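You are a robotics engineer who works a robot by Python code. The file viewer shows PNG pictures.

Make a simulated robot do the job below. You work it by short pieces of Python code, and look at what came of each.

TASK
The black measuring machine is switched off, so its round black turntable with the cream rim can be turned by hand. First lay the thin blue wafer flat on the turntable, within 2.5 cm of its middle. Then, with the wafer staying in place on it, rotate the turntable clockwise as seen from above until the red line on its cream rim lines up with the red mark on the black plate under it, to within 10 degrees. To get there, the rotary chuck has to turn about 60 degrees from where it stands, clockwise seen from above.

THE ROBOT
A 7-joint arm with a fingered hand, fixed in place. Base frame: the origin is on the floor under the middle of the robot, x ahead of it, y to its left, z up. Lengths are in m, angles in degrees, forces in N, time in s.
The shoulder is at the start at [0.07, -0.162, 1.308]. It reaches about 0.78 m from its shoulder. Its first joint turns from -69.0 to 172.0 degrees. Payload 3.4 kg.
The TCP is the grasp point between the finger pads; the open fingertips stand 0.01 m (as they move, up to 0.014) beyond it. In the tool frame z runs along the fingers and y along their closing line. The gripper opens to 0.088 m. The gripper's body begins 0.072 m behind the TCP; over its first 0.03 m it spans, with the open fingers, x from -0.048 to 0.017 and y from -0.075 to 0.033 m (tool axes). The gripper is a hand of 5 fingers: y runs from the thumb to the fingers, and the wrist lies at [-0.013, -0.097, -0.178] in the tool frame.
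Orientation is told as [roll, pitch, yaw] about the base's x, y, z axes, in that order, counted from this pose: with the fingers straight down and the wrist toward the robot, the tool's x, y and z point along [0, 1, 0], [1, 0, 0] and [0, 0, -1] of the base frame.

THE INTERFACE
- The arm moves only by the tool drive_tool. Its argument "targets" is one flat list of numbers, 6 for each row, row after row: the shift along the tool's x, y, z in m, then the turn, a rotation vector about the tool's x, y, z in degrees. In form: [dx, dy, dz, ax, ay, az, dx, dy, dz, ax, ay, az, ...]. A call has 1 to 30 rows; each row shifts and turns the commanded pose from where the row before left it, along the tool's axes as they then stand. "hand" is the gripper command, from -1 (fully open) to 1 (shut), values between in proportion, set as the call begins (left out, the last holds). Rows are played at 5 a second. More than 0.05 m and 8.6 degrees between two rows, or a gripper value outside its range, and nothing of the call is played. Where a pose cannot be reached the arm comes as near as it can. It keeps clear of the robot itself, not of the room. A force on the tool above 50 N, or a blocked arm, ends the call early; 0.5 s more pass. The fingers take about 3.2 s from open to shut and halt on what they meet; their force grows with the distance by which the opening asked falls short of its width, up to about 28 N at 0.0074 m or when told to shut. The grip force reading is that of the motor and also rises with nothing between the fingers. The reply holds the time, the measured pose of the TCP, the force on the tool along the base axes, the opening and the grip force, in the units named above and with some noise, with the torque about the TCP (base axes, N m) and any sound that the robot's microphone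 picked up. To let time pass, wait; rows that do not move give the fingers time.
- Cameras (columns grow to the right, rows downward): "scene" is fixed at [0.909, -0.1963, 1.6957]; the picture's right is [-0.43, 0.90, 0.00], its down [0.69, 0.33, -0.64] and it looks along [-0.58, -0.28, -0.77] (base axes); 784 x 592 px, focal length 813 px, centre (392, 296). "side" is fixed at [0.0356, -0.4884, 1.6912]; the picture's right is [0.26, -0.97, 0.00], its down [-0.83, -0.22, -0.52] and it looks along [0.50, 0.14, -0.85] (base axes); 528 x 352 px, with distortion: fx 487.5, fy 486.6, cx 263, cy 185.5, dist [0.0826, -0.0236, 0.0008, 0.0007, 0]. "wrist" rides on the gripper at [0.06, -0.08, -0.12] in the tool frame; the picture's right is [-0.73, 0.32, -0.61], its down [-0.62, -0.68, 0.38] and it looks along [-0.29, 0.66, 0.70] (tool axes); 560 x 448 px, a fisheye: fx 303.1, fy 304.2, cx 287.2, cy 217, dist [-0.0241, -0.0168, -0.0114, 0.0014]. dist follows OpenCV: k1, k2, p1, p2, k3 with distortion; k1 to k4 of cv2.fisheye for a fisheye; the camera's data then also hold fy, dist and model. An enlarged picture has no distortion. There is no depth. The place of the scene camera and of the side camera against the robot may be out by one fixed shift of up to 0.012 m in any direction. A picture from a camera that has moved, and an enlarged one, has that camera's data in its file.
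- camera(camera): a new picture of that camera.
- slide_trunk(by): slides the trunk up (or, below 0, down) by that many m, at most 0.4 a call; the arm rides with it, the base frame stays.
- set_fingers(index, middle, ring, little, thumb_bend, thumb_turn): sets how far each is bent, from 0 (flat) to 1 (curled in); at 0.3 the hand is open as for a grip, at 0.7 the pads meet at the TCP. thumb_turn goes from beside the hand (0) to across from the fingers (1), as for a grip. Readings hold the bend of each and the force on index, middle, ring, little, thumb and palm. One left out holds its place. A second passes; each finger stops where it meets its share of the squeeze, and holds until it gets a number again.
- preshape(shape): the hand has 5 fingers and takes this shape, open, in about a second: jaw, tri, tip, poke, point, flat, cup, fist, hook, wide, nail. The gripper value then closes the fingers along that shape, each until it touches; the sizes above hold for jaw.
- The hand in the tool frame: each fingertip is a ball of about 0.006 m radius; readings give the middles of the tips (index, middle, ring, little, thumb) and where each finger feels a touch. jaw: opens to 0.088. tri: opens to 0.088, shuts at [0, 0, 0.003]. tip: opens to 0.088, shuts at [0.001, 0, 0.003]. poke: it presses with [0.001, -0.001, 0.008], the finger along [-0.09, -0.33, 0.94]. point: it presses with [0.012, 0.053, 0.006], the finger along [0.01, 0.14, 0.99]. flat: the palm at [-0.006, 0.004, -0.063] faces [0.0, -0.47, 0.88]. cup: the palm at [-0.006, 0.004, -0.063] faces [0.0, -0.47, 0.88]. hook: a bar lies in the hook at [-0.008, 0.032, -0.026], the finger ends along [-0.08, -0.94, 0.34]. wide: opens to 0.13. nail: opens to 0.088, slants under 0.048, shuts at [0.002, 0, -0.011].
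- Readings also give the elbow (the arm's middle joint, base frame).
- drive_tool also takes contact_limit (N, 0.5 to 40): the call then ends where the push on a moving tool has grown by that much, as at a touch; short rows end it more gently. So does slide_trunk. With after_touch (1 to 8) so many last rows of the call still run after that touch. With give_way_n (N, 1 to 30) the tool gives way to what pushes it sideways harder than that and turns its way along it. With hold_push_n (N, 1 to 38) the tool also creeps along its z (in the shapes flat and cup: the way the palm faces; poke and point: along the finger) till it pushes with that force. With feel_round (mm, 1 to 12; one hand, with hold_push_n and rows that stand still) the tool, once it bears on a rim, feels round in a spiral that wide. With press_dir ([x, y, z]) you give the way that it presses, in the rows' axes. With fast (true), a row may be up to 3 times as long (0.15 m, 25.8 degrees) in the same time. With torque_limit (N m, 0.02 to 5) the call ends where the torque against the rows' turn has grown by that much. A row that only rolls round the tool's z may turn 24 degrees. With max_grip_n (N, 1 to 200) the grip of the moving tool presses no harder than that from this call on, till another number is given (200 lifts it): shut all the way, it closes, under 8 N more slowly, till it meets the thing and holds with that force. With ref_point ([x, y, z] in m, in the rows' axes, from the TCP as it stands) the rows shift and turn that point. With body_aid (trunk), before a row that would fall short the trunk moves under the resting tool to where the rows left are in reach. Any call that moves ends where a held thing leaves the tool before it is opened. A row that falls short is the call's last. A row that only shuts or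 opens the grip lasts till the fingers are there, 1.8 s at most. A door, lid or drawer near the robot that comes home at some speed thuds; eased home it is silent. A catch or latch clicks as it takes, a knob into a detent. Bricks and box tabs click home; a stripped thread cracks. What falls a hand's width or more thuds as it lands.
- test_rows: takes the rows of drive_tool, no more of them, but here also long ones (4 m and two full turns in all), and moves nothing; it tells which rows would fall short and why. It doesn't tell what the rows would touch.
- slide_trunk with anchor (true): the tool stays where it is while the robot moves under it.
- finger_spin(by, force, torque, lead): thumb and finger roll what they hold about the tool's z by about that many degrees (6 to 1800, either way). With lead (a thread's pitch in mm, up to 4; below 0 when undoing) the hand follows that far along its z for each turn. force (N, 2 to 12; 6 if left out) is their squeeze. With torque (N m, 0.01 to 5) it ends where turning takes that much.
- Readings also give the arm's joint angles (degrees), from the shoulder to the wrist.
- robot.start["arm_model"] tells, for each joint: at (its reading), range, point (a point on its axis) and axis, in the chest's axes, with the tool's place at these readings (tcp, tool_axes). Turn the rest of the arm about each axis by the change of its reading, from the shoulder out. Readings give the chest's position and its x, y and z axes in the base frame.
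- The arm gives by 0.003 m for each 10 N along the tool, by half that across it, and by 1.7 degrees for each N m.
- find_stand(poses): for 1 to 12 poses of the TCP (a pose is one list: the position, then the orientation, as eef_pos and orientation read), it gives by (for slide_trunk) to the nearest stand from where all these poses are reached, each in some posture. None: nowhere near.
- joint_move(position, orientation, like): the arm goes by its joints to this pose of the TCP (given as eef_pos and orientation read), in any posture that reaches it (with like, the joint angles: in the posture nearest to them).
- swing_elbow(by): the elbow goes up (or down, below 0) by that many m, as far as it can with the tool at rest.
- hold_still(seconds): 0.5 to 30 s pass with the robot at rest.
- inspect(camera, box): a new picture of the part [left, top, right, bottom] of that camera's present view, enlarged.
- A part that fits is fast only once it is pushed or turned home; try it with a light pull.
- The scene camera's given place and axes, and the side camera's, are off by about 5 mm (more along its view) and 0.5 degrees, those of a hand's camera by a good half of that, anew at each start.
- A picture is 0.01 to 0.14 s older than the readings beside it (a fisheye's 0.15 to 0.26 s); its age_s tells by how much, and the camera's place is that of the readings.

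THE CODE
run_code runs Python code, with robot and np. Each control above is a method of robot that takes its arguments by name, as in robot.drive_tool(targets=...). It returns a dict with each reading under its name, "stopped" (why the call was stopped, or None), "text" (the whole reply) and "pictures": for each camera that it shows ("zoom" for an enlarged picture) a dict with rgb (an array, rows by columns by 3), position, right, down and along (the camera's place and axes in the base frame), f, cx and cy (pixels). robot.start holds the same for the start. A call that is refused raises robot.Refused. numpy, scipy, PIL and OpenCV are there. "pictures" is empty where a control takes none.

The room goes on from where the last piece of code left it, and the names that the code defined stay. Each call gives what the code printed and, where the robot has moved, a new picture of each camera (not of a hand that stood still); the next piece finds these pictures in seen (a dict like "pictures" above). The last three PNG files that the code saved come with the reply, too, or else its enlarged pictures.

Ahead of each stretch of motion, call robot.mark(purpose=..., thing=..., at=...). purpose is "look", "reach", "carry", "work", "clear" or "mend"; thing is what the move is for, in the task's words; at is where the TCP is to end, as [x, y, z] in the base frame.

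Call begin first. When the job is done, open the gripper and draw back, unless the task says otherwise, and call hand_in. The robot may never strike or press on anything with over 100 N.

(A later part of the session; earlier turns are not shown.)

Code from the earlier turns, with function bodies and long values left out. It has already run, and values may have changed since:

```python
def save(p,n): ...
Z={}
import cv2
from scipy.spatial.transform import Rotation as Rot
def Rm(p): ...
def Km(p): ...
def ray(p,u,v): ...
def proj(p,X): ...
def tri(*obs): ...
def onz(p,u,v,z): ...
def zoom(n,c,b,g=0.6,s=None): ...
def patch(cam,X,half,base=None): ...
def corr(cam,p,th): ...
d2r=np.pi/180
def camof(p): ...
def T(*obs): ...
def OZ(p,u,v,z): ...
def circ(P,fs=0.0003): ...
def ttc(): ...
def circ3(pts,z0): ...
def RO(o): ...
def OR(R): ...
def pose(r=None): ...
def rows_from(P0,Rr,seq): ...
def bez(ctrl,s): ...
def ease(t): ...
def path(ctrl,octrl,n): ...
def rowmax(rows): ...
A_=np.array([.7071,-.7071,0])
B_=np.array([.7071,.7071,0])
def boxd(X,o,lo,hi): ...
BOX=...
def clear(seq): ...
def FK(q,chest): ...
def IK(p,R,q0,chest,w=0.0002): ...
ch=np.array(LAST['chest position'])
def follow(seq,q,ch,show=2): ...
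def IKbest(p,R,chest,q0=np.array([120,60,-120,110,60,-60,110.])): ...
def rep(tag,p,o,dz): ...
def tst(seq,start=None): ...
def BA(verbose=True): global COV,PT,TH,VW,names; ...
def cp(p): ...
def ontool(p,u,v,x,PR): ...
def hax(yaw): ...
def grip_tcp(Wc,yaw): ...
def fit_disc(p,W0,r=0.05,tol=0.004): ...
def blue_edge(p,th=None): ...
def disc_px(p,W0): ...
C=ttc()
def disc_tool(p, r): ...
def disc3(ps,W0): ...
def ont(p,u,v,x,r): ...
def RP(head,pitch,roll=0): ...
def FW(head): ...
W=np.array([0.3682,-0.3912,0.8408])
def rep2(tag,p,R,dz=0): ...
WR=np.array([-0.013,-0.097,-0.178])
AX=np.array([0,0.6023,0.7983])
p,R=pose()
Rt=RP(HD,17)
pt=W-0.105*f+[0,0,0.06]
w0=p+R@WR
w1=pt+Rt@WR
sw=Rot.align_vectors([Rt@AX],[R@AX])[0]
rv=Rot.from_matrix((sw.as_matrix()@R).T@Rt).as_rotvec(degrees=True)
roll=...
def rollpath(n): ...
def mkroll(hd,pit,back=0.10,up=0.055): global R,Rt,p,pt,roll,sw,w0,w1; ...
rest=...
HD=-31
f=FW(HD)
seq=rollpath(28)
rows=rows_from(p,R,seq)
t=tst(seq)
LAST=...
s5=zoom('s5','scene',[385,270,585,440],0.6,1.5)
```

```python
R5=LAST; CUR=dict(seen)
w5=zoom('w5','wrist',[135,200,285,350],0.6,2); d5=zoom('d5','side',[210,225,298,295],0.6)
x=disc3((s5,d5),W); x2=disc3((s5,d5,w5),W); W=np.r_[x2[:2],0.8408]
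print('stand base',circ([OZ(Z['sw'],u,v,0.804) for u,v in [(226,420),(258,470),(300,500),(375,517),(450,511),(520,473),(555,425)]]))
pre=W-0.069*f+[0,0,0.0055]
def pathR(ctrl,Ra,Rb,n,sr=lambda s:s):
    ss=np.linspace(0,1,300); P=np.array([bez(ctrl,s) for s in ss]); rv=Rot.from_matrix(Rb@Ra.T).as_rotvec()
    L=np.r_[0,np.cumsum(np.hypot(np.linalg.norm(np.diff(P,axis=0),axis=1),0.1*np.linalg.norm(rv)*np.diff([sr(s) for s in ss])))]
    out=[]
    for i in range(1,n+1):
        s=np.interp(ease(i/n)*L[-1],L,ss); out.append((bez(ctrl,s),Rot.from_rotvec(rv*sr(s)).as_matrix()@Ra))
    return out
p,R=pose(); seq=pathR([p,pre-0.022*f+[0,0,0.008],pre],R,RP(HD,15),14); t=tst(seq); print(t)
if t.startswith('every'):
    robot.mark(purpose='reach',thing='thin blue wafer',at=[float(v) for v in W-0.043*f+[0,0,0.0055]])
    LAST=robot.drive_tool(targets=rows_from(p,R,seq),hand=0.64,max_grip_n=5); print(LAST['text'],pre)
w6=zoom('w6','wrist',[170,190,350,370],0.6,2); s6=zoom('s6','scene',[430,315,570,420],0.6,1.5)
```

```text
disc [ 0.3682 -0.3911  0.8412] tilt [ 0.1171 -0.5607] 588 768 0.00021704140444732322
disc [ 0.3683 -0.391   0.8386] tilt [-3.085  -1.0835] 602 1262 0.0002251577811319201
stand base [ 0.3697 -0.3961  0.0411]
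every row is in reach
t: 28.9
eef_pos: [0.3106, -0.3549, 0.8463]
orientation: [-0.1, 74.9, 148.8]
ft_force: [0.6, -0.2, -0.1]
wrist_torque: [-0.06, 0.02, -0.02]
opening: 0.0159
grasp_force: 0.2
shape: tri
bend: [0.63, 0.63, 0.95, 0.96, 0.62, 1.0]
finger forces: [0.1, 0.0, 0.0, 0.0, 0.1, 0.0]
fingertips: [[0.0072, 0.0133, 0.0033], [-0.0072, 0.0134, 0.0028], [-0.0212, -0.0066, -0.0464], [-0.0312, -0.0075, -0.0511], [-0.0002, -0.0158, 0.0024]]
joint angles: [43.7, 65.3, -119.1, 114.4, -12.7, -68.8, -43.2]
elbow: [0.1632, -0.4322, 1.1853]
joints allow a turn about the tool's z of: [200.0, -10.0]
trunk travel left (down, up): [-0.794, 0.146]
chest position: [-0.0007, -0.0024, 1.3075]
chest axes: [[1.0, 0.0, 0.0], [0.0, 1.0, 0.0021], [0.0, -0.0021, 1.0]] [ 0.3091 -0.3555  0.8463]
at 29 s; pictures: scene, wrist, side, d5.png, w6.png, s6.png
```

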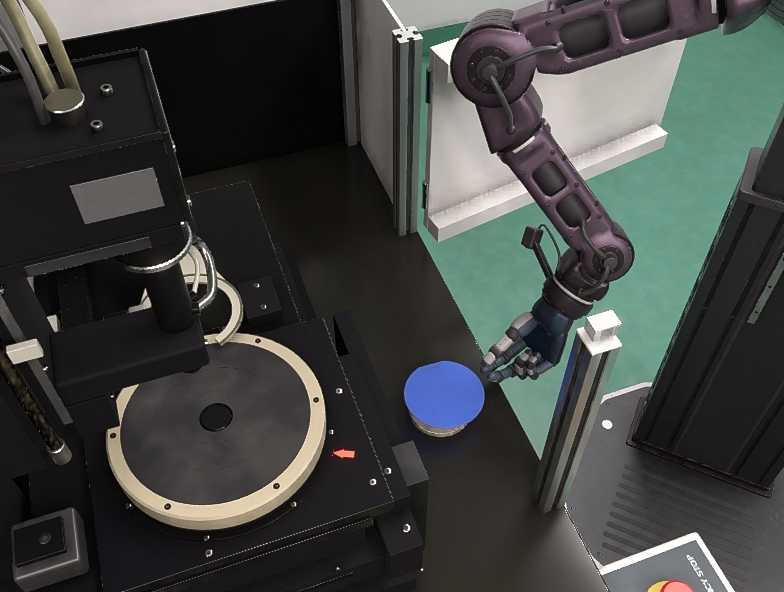

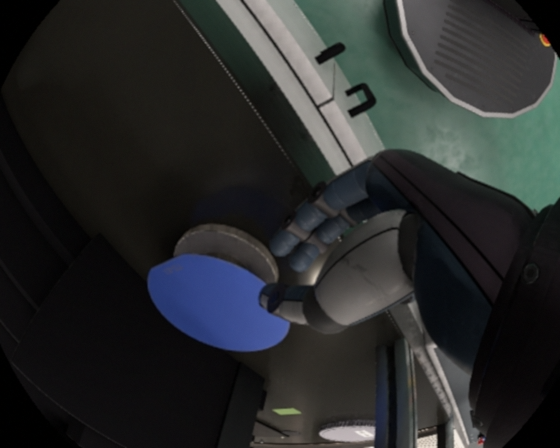

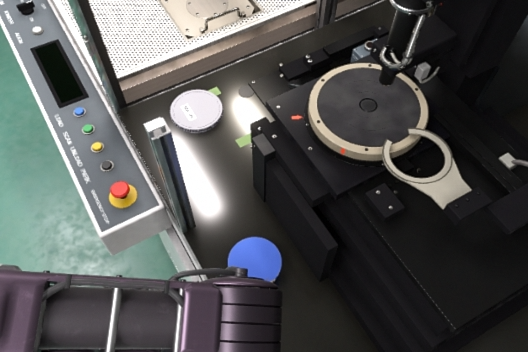

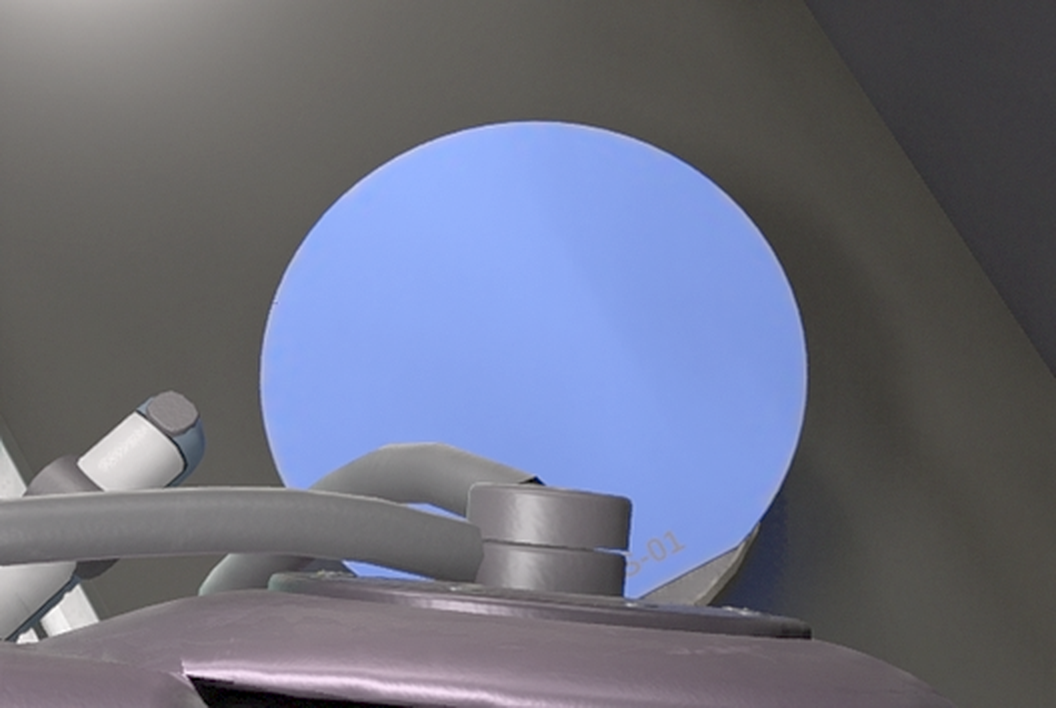

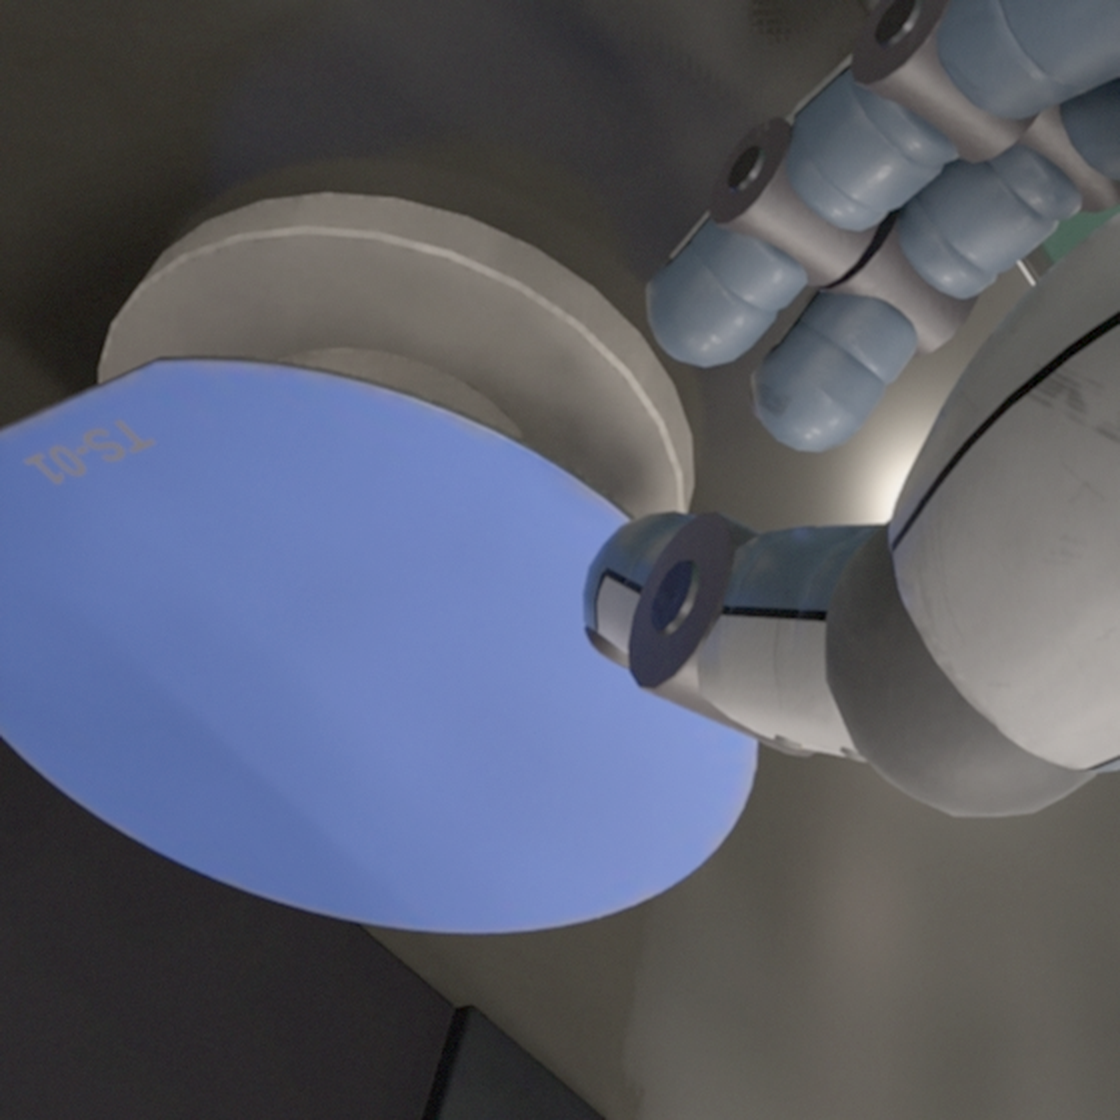

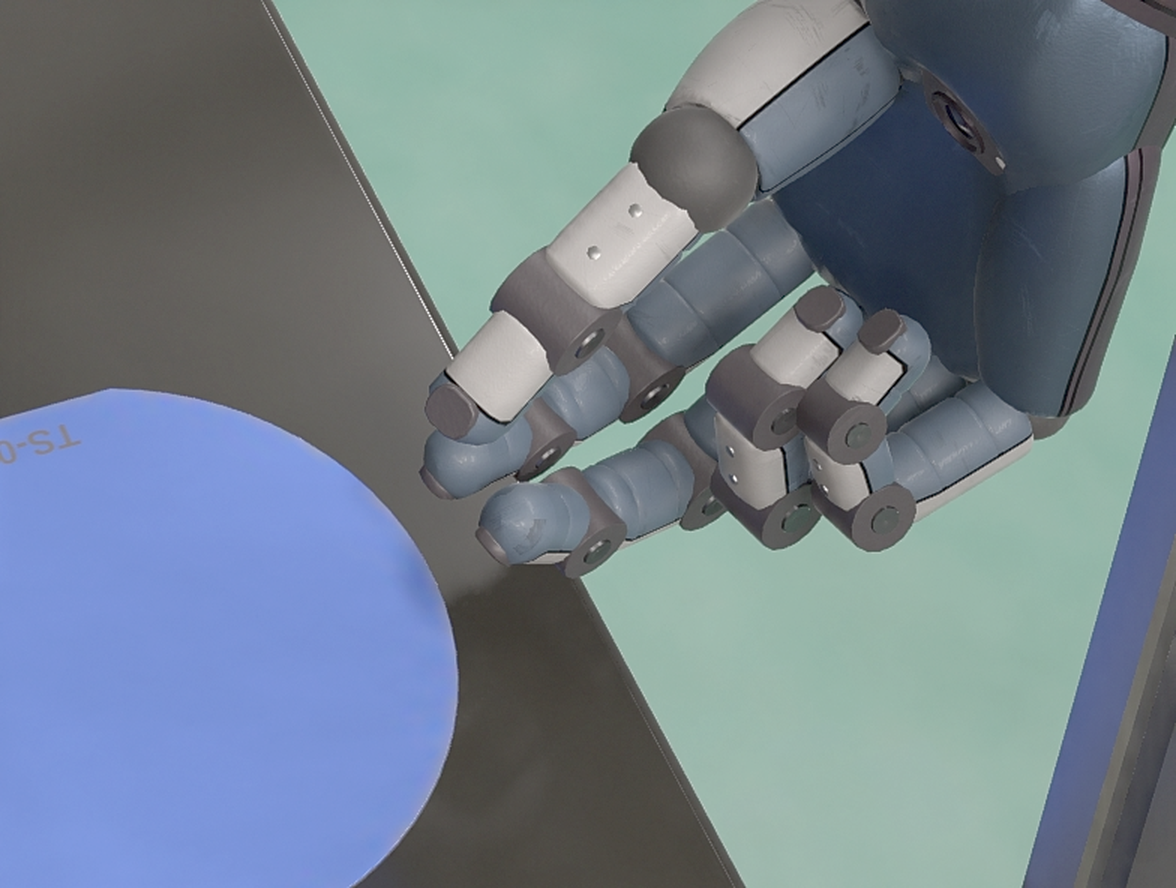

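```python
R6=LAST
for nm,u,v,x in [('iDIP',543,457,0.0),('iPIP',654,394,0.0),('mDIP',596,551,-0.0145),('mPIP',711,509,-0.015),('tIP',589,342,-0.008),('rPIP',797,518,-0.028),('lPIP',884,521,-0.038),('lMCP',1045,415,-0.04)]: print(nm,ont(s6,u/1.5,v/1.5,x,R6))
for i,(a,b) in {0:((455,465),(706,308)),1:((513,522),(814,392))}.items():
    X,e=tri((cp(s6),a[0]/1.5,a[1]/1.5),(corr('wrist',w6,TH),b[0]/2,b[1]/2)); print('tip seen',X,'read',pose()[0]+pose()[1]@np.array(R6['fingertips'][i]))
print('flat corner',tri((cp(s6),112/1.5,388/1.5),(corr('wrist',w6,TH),161/2,361/2)))
G=W-0.043*f; G[2]=0.8405
p,R=pose(); seq=pathR([p,p+0.012*f-[0,0,0.003],G],R,RP(HD,9),7); t=tst(seq); print(t)
if t.startswith('every'):
    robot.mark(purpose='reach',thing='thin blue wafer',at=[float(v) for v in G])
    LAST=robot.drive_tool(targets=rows_from(p,R,seq),contact_limit=3); print(LAST['text'],G)
    if LAST['stopped'] is None and np.linalg.norm(pose()[0]-G)<0.002:
        LAST=robot.drive_tool(targets=[0]*12,hand=1,max_grip_n=5); print(LAST['text'])
w7=zoom('w7','wrist',[170,190,350,370],0.6,2); s7=zoom('s7','scene',[395,335,545,445],0.6,1.5)
```

```text
iDIP [ 0.      0.0157 -0.0076]
iPIP [ 0.      0.0216 -0.0285]
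mDIP [-0.0145  0.023  -0.0054]
mPIP [-0.015   0.0354 -0.026 ]
tIP [-0.008  -0.0244 -0.0157]
rPIP [-0.028   0.0277 -0.0332]
lPIP [-0.038   0.0252 -0.0422]
lMCP [-0.04    0.0253 -0.0721]
tip seen [ 0.3053 -0.3608  0.8292] read [ 0.3066 -0.3609  0.8326]
tip seen [ 0.3118 -0.3484  0.8299] read [ 0.3136 -0.3483  0.8326]
flat corner (array([ 0.3216, -0.412 ,  0.8393]), array([0.0004, 0.0004]))
every row is in reach
t: 30.6
eef_pos: [0.3297, -0.3691, 0.8404]
orientation: [1.6, 81.0, 150.8]
ft_force: [-0.6, -0.2, -0.6]
wrist_torque: [0.0, 0.01, 0.01]
opening: 0.0159
grasp_force: 0.0
shape: tri
bend: [0.63, 0.63, 0.95, 0.96, 0.62, 1.0]
finger forces: [0.0, 0.0, 0.0, 0.0, 0.0, 0.0]
fingertips: [[0.0072, 0.0133, 0.0033], [-0.0072, 0.0134, 0.0028], [-0.0212, -0.0066, -0.0464], [-0.0312, -0.0075, -0.0511], [-0.0002, -0.0158, 0.0024]]
joint angles: [42.1, 62.7, -118.1, 108.0, -17.2, -69.9, -40.4]
elbow: [0.1715, -0.4219, 1.1756]
joints allow a turn about the tool's z of: [160.0, -20.0]
trunk travel left (down, up): [-0.794, 0.146]
chest position: [-0.0006, -0.0024, 1.3075]
chest axes: [[1.0, 0.0, -0.0001], [0.0, 1.0, 0.0021], [0.0001, -0.0021, 1.0]] [ 0.3314 -0.3688  0.8405]
t: 31.9
eef_pos: [0.3295, -0.369, 0.8404]
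orientation: [1.5, 80.9, 150.6]
ft_force: [-0.4, -1.3, -0.4]
mean force: [0.12, -0.04, -0.01]
wrist_torque: [-0.01, -0.03, 0.0]
opening: 0.0
grasp_force: 5.6
shape: tri
bend: [0.7, 0.71, 0.97, 0.98, 0.68, 1.0]
finger forces: [2.8, 2.3, 0.1, 0.0, 5.1, 0.1]
fingertips: [[0.0087, 0.0017, 0.0028], [-0.0067, 0.0017, 0.0033], [-0.0203, -0.007, -0.0489], [-0.0296, -0.0066, -0.0543], [0.0006, -0.008, 0.0018]]
touch: [[0.0079, -0.0022, 0.0028], [-0.0072, -0.0019, 0.0035], -, -, [-0.0001, -0.0036, 0.0035]]
joint angles: [42.1, 62.7, -118.1, 108.0, -17.2, -69.8, -40.4]
elbow: [0.1715, -0.4219, 1.1756]
joints allow a turn about the tool's z of: [160.0, -20.0]
trunk travel left (down, up): [-0.794, 0.146]
chest position: [-0.0007, -0.0024, 1.3075]
chest axes: [[1.0, 0.0, 0.0], [0.0, 1.0, 0.0022], [0.0, -0.0022, 1.0]]
at 32 s; pictures: scene, wrist, side, w7.png, s7.png
```

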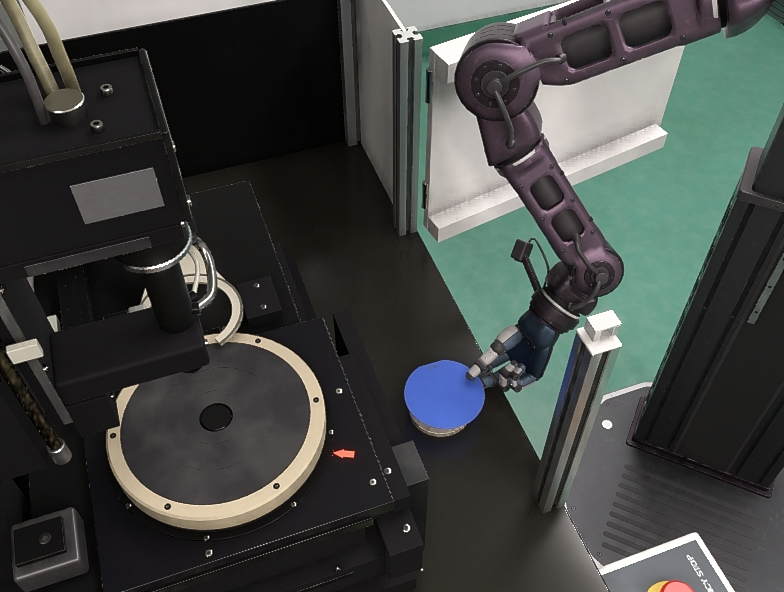

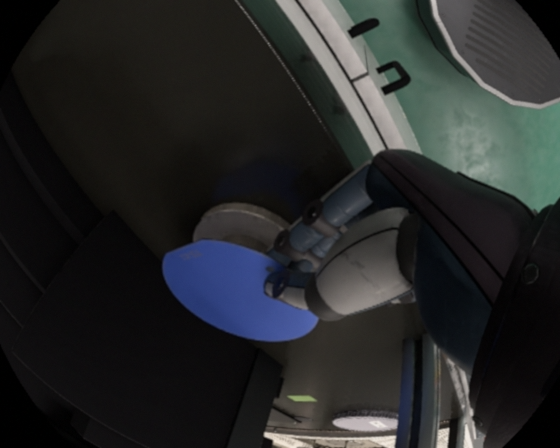

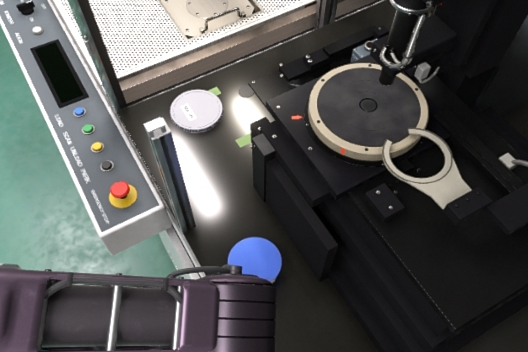

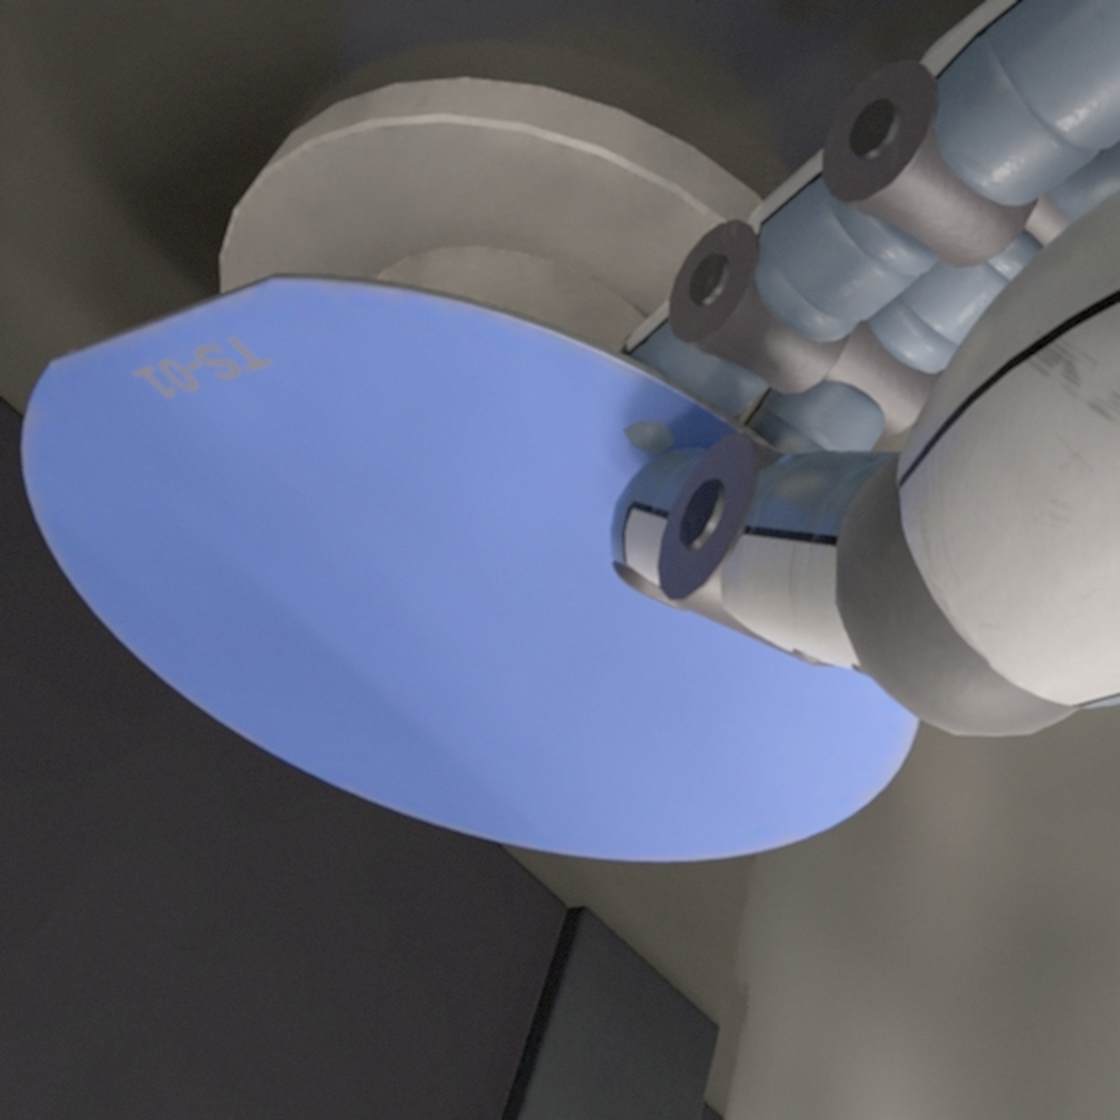

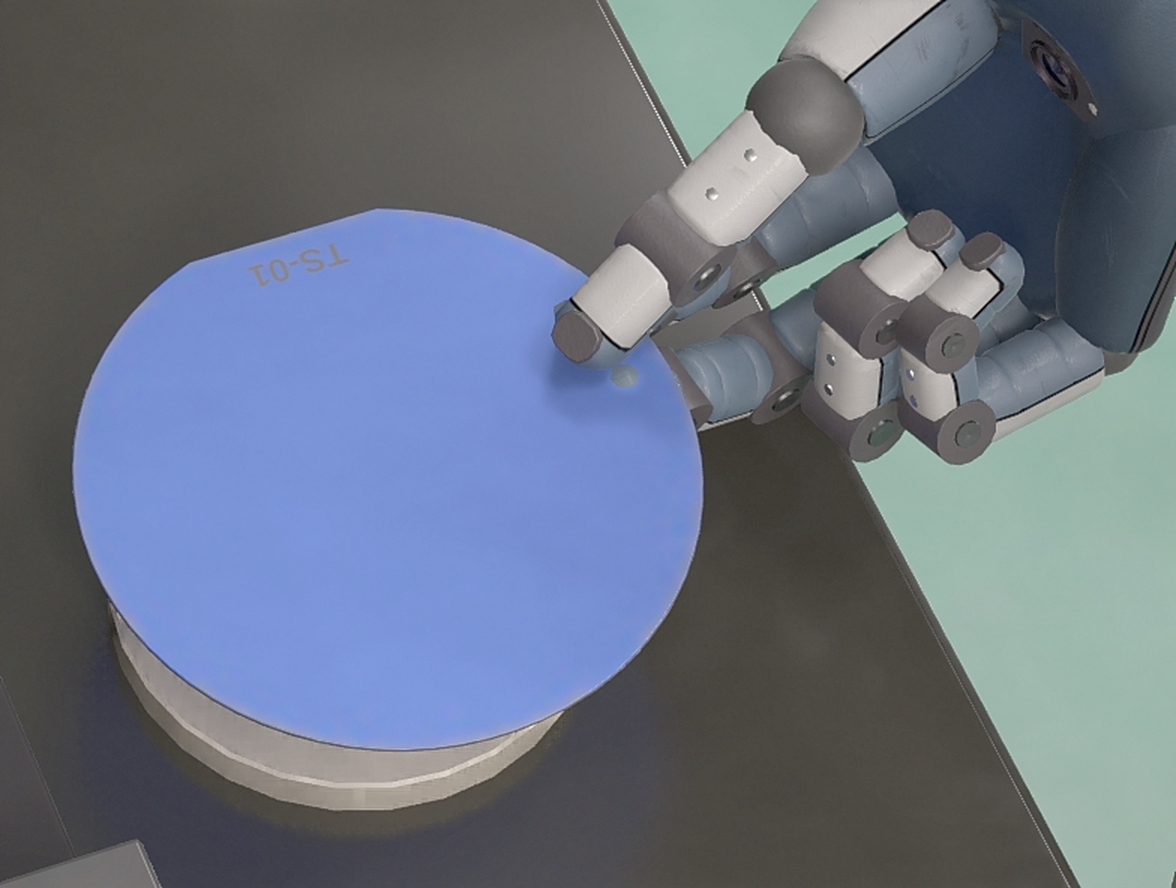

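```python
def wstate(ps,x0,r):
    x=disc3(ps,x0); P,R=pose(r); n=np.array([x[3],x[4],1.]); n/=np.linalg.norm(n); nt=R.T@n
    print('  tool centre',R.T@(x[:3]-P),'droop',np.degrees(np.arctan2(nt[2],-nt[1])).round(1),'side',np.degrees(nt[0]).round(1)); return x
R7=LAST; x7=wstate((w7,s7),[0.368,-0.391,0.842,0.03,-0.02],R7)
robot.mark(purpose='carry',thing='thin blue wafer',at=[float(v) for v in C-0.043*FW(-42)+[0,0,0.02]])
p,R=pose(); seq=pathR([p,p+[0,0,0.02]],R,RP(HD,6),6)
LAST=robot.drive_tool(targets=rows_from(p,R,seq)); print(LAST['text']); R8=LAST
w8=zoom('w8','wrist',[170,190,350,370],0.6,2); s8=zoom('s8','scene',[395,335,545,445],0.6,1.5)
c=blue_edge(s8); e=cv2.fitEllipse(c.astype(np.float32))[0]; X=OZ(s8,e[0],e[1],0.860)
x8=wstate((w8,s8),list(X)+[0.05,-0.03],R8)
```

```text
disc [ 0.3673 -0.3914  0.8397] tilt [1.5966 0.3577] 847 1184 0.00018608571591109595
  tool centre [-0.0001 -0.0062  0.0435] droop -7.9 side -0.9
t: 33.6
eef_pos: [0.3301, -0.3687, 0.8601]
orientation: [-0.7, 84.4, 148.6]
ft_force: [-0.1, 0.1, -0.2]
wrist_torque: [-0.01, 0.01, -0.03]
opening: 0.0
grasp_force: 4.8
shape: tri
bend: [0.7, 0.71, 1.0, 1.0, 0.69, 1.0]
finger forces: [2.9, 2.8, 0.0, 0.1, 5.3, 0.1]
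fingertips: [[0.0087, 0.0017, 0.0028], [-0.0072, 0.0018, 0.0038], [-0.0203, -0.0044, -0.0532], [-0.0313, -0.0052, -0.0578], [0.0006, -0.008, 0.0018]]
touch: [[0.0084, -0.0017, 0.0027], [-0.0067, -0.0026, 0.004], -, -, [-0.0003, -0.0032, 0.0033]]
joint angles: [41.8, 64.3, -117.7, 111.2, -20.1, -73.9, -40.4]
elbow: [0.1633, -0.4278, 1.1828]
joints allow a turn about the tool's z of: [160.0, -10.0]
trunk travel left (down, up): [-0.794, 0.146]
chest position: [-0.0006, -0.0024, 1.3075]
chest axes: [[1.0, 0.0, 0.0], [0.0, 1.0, 0.0022], [0.0, -0.0022, 1.0]]
disc [ 0.3673 -0.3933  0.859 ] tilt [ 2.7289 -1.5509] 749 1174 0.0001821984003631086
  tool centre [ 0.0021 -0.0033  0.0444] droop -2.5 side -0.1
at 34 s; pictures: scene, wrist, side, w8.png, s8.png
```

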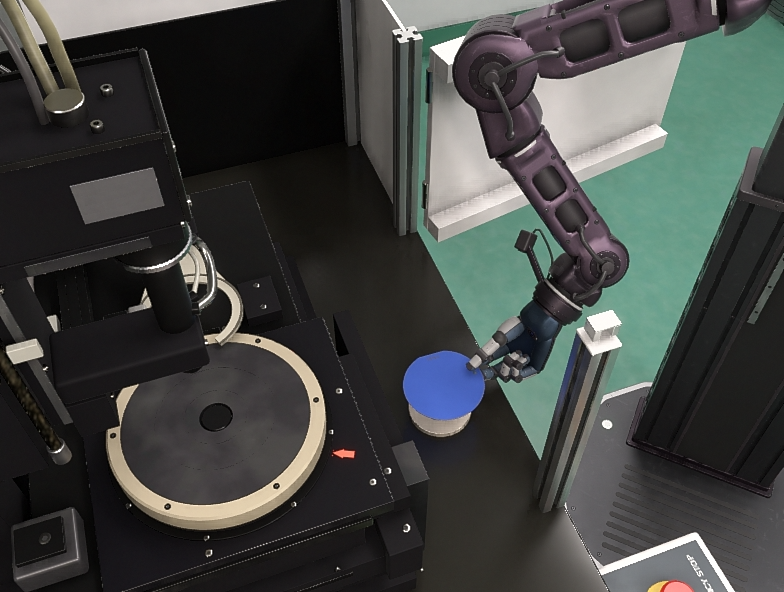

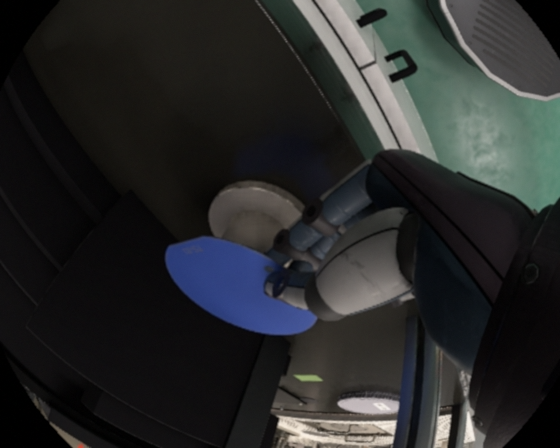

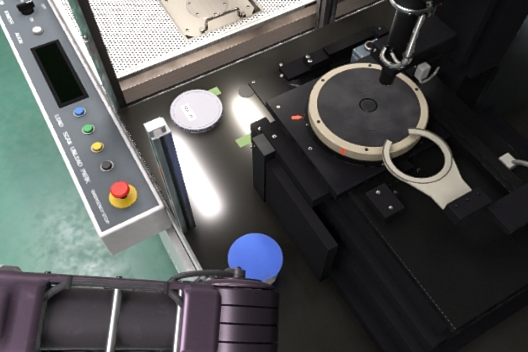

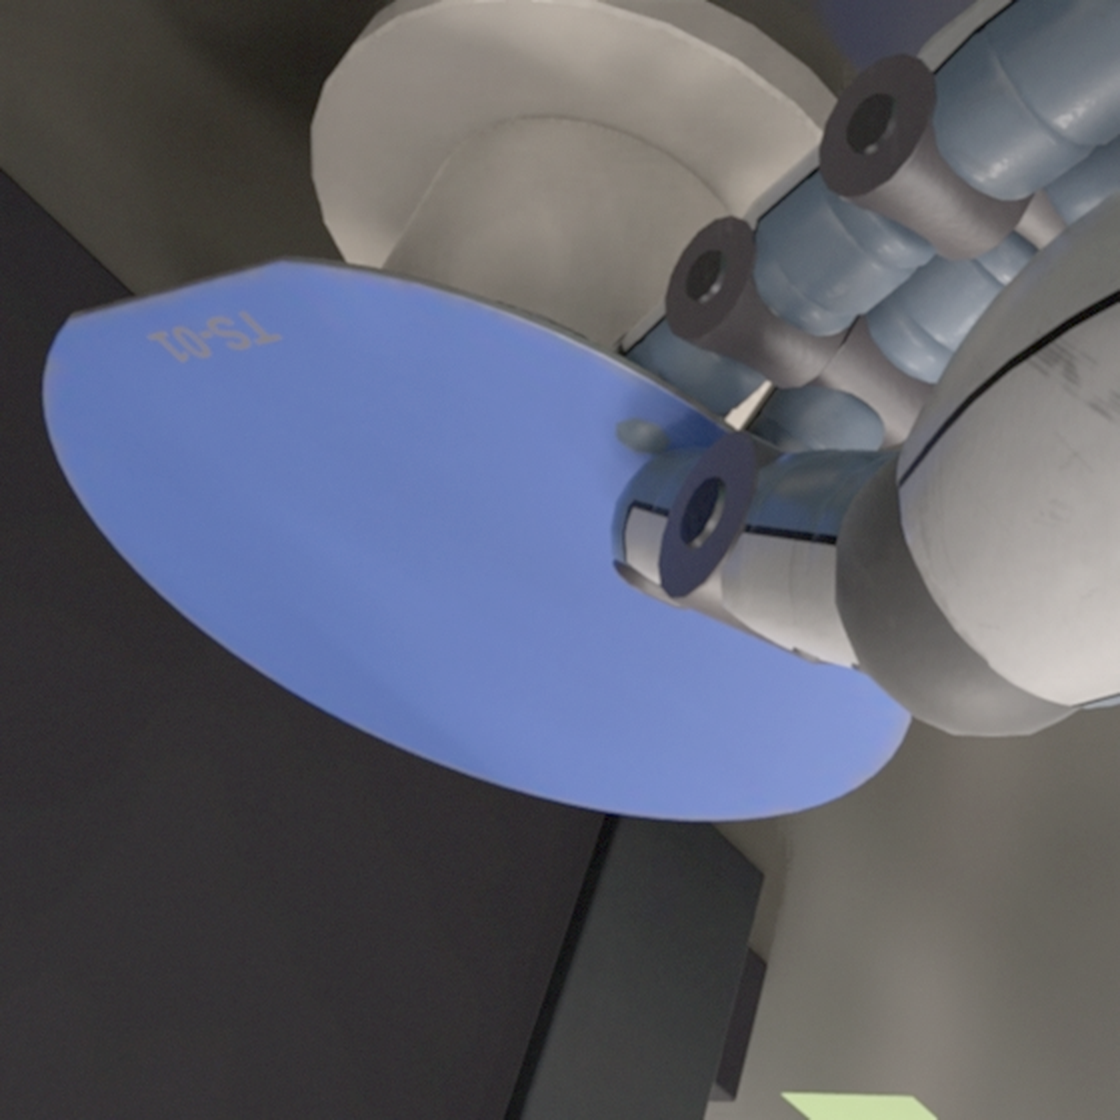

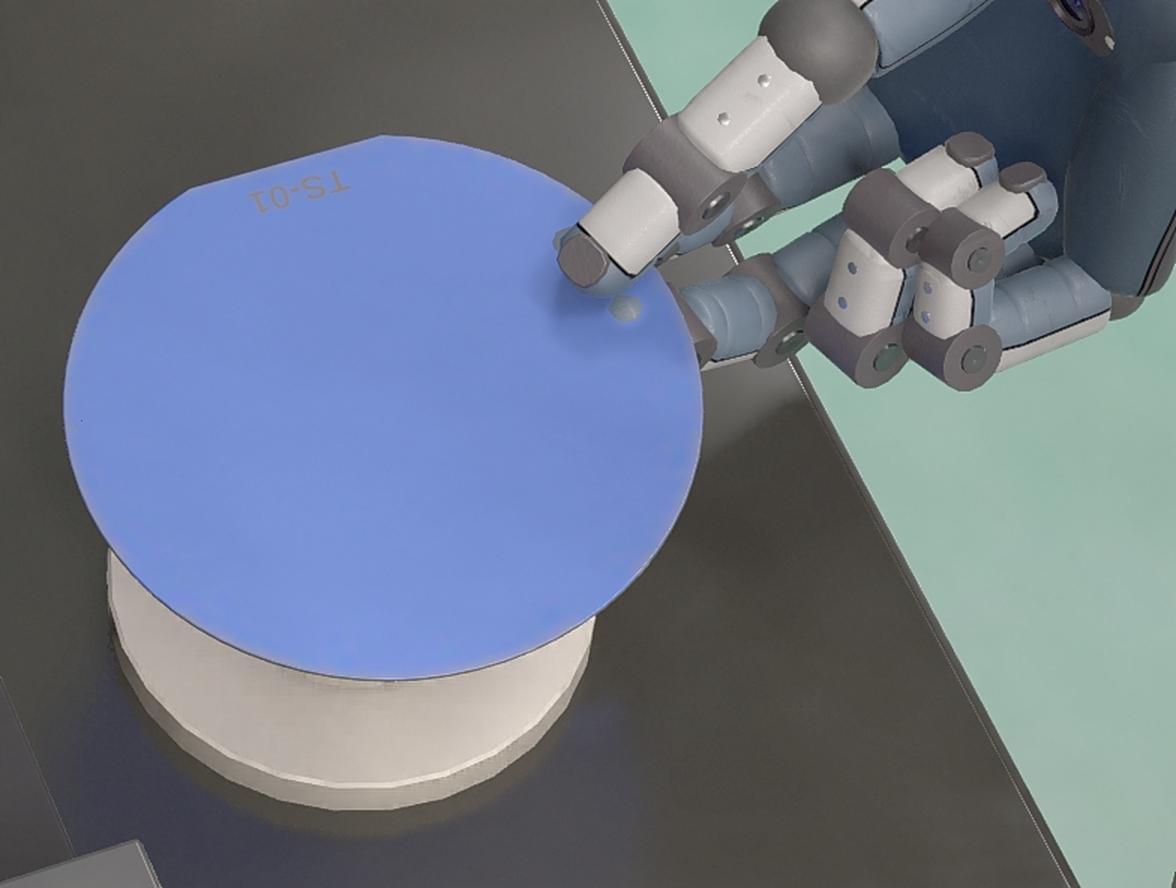

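```python
LAST=robot.hold_still(seconds=1.0); print(LAST['t'],LAST['fingertips'],LAST['finger forces'],LAST.get('mean force'))
w9=zoom('w9','wrist',[170,190,350,370],0.6,1); s9=zoom('s9','scene',[395,335,545,445],0.6,1)
x9=wstate((w9,s9),x8,LAST)
HS=[((0.008,0.002,0.003),.007),((-0.007,0.002,0.003),.007),((-0.007,0.013,-0.005),.008),((-0.007,0.027,-0.025),.008),((-0.02,0.022,-0.033),.008),((-0.03,0.02,-0.042),.008),((-0.014,0.0,-0.072),.037),((-0.014,-0.04,-0.1),.04),((0,-0.03,-0.045),.016),((0.06,-0.09,-0.13),.025),((-0.013,-0.07,-0.14),.045),((-0.013,-0.097,-0.178),.06)]
HW=[((0.002+0.05*np.sin(a),0.0,0.0445+0.05*np.cos(a)),0.001) for a in np.linspace(0,2*np.pi,24,endpoint=False)]
HS0=HS; HS=HS0+HW; BOX.pop('wafer',None)
BOX['tt']=(C*[1,1,0],(-.102,-.102,.8),(.102,.102,C[2]))
BOX['lens']=(C+[-0.0059,-0.0155,0],(-.012,-.012,.064),(.012,.012,.2))
BOX['bracket']=(C,(-.012,-.037,.102),(.2,.02,.135))
BOX['pipe']=(C,(-.036,-.07,.132),(.0,-.008,.23))
BOX['housing']=(C,(-.035,-.07,.205),(.2,.04,.40))
def cl(seq): return {k:float(v) for k,v in clear(seq).items()}
H2=-42; f2_=FW(H2)
ab=C-0.085*f2_+[0,0,0.043]
p,R=pose()
ctrl=[p,p+[0,0,0.12],p+0.005*A_+[0,0,0.24],p+0.07*A_+0.02*B_+[0,0,0.26],ab]
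for pit in (8,12):
    seq=pathR(ctrl,R,RP(H2,pit),26); print(pit,cl(pathR(ctrl,R,RP(H2,pit),50)),tst(seq),rowmax(rows_from(p,R,seq)))
q=follow(seq,np.array(LAST['joint angles']),ch,3)
```

```text
34.6 [[0.0087, 0.0017, 0.0028], [-0.0072, 0.0018, 0.0038], [-0.0203, -0.0044, -0.0532], [-0.0313, -0.0052, -0.0578], [0.0006, -0.008, 0.0018]] [2.9, 2.5, 0.1, 0.0, 5.3, 0.0] [-0.01, 0.08, 0.05]
disc [ 0.3666 -0.3933  0.8583] tilt [ 2.7544 -0.6599] 844 1178 0.0001822681299224148
  tool centre [ 0.0031 -0.002   0.0438] droop -2.9 side -0.9
8 {'post': 0.059, 'wall': 0.03, 'plate': 0.039, 'table': 0.024, 'doorpost': 0.194, 'tt': 0.015, 'lens': 0.03, 'bracket': 0.066, 'pipe': 0.088, 'housing': 0.139} every row is in reach (np.float64(0.024967097925410985), np.float64(0.9108577823842374))
12 {'post': 0.069, 'wall': 0.03, 'plate': 0.041, 'table': 0.024, 'doorpost': 0.194, 'tt': 0.018, 'lens': 0.036, 'bracket': 0.072, 'pipe': 0.084, 'housing': 0.133} every row is in reach (np.float64(0.02496216347435914), np.float64(1.0233486209272737))
0 [ 0.331 -0.368  0.862] [ -1.  84. 149.] [  42.   64. -117.  111.  -20.  -73.  -41.] 0.0 elbow [ 0.16 -0.43  1.18]
3 [ 0.331 -0.368  0.886] [ -1.  84. 148.] [  42.   68. -114.  117.  -19.  -74.  -45.] 0.0 elbow [ 0.15 -0.44  1.2 ]
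6 [ 0.332 -0.369  0.934] [ -1.  83. 146.] [  42.   75. -107.  127.  -14.  -76.  -52.] 0.0 elbow [ 0.13 -0.45  1.23]
9 [ 0.339 -0.373  0.999] [ -1.  82. 144.] [  46.   84. -100.  138.   -3.  -78.  -61.] 0.0 elbow [ 0.11 -0.47  1.26]
12 [ 0.365 -0.387  1.065] [ -1.  81. 142.] [ 56.  90. -91. 142.  16. -78. -73.] 0.0 elbow [ 0.09 -0.47  1.29]
15 [ 0.423 -0.414  1.099] [ -1.  80. 140.] [ 66.  87. -85. 131.  32. -77. -84.] 0.0 elbow [ 0.11 -0.47  1.29]
18 [ 0.482 -0.441  1.1  ] [ -0.  79. 139.] [ 72.  79. -86. 115.  38. -73. -92.] 0.0 elbow [ 0.15 -0.46  1.28]
21 [ 0.526 -0.46   1.095] [ -0.  78. 138.] [ 73.  73. -85. 102.  41. -70. -97.] 0.0 elbow [ 0.18 -0.45  1.28]
24 [ 0.548 -0.47   1.091] [ -0.  78. 138.] [  73.   70.  -85.   95.   42.  -67. -100.] 0.0 elbow [ 0.2  -0.44  1.27]
25 [ 0.549 -0.47   1.09 ] [ -0.  78. 138.] [  73.   69.  -85.   94.   42.  -67. -101.] 0.0 elbow [ 0.2  -0.44  1.27]
at 35 s; pictures: scene, wrist, side, w9.png, s9.png
```

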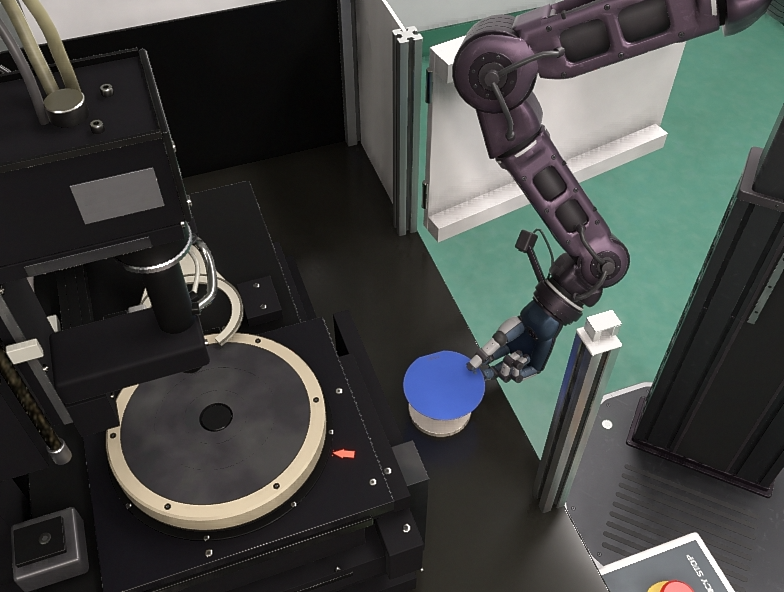

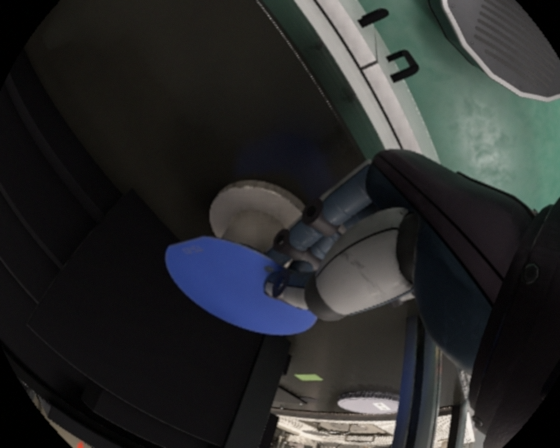

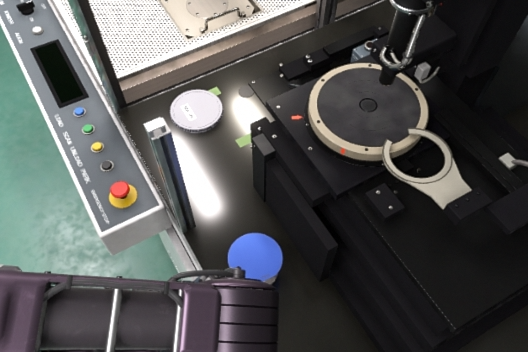

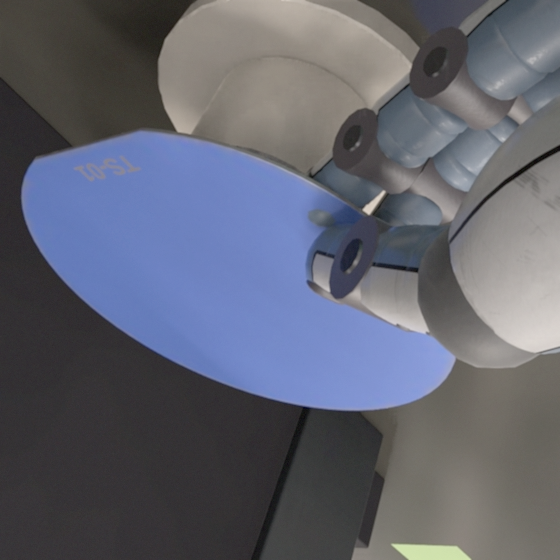

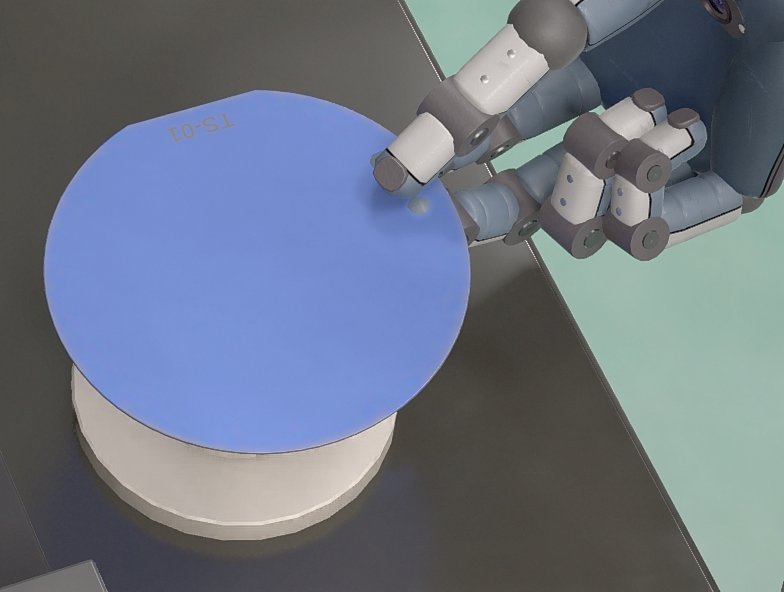

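```python
ab=C-0.070*f2_+[0,0,0.040]
p,R=pose(); sr=lambda s:1-(1-s)**2.5
ctrl=[p,p+[0,0,0.115],p+0.015*A_+[0,0,0.225],p+0.085*A_+0.02*B_+[0,0,0.255],ab]
seq=pathR(ctrl,R,RP(H2,14),26,sr); c=cl(pathR(ctrl,R,RP(H2,14),60,sr)); t=tst(seq); print(c,t)
if t.startswith('every') and min(c.values())>0.011:
    LAST=robot.drive_tool(targets=rows_from(p,R,seq)); print(LAST['text'],ab); R10=LAST
    w10=zoom('w10','wrist',[110,130,400,420],0.6,2); s10=zoom('s10','scene',[140,320,400,515],0.6,1.5); d10=zoom('d10','side',[275,55,435,165],0.6)
```

```text
{'post': 0.074, 'wall': 0.024, 'plate': 0.038, 'table': 0.024, 'doorpost': 0.194, 'tt': 0.012, 'lens': 0.041, 'bracket': 0.074, 'pipe': 0.071, 'housing': 0.119} every row is in reach
t: 40.8
eef_pos: [0.5594, -0.4815, 1.0881]
orientation: [-1.5, 76.1, 136.3]
ft_force: [0.5, 0.3, -0.6]
wrist_torque: [-0.01, 0.03, -0.01]
opening: 0.0
grasp_force: 5.5
shape: tri
bend: [0.7, 0.71, 1.0, 1.0, 0.69, 1.0]
finger forces: [3.2, 3.0, 0.0, 0.0, 6.0, 0.0]
fingertips: [[0.0087, 0.0017, 0.0028], [-0.0072, 0.002, 0.0022], [-0.0203, -0.0044, -0.0532], [-0.0313, -0.0052, -0.0578], [0.0013, -0.0073, 0.0024]]
touch: [[0.0078, -0.0022, 0.003], [-0.0066, -0.0021, 0.0031], -, -, [0.0015, -0.0019, 0.0033]]
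joint angles: [78.9, 68.1, -91.5, 89.4, 47.0, -64.4, -102.8]
elbow: [0.2111, -0.4402, 1.279]
joints allow a turn about the tool's z of: [60.0, -60.0]
trunk travel left (down, up): [-0.794, 0.146]
chest position: [0.0004, -0.0026, 1.3083]
chest axes: [[1.0, 0.0, -0.0006], [0.0, 1.0, 0.0024], [0.0006, -0.0024, 1.0]] [ 0.5605 -0.4802  1.0873]
at 41 s; pictures: scene, wrist, side, w10.png, s10.png, d10.png
```

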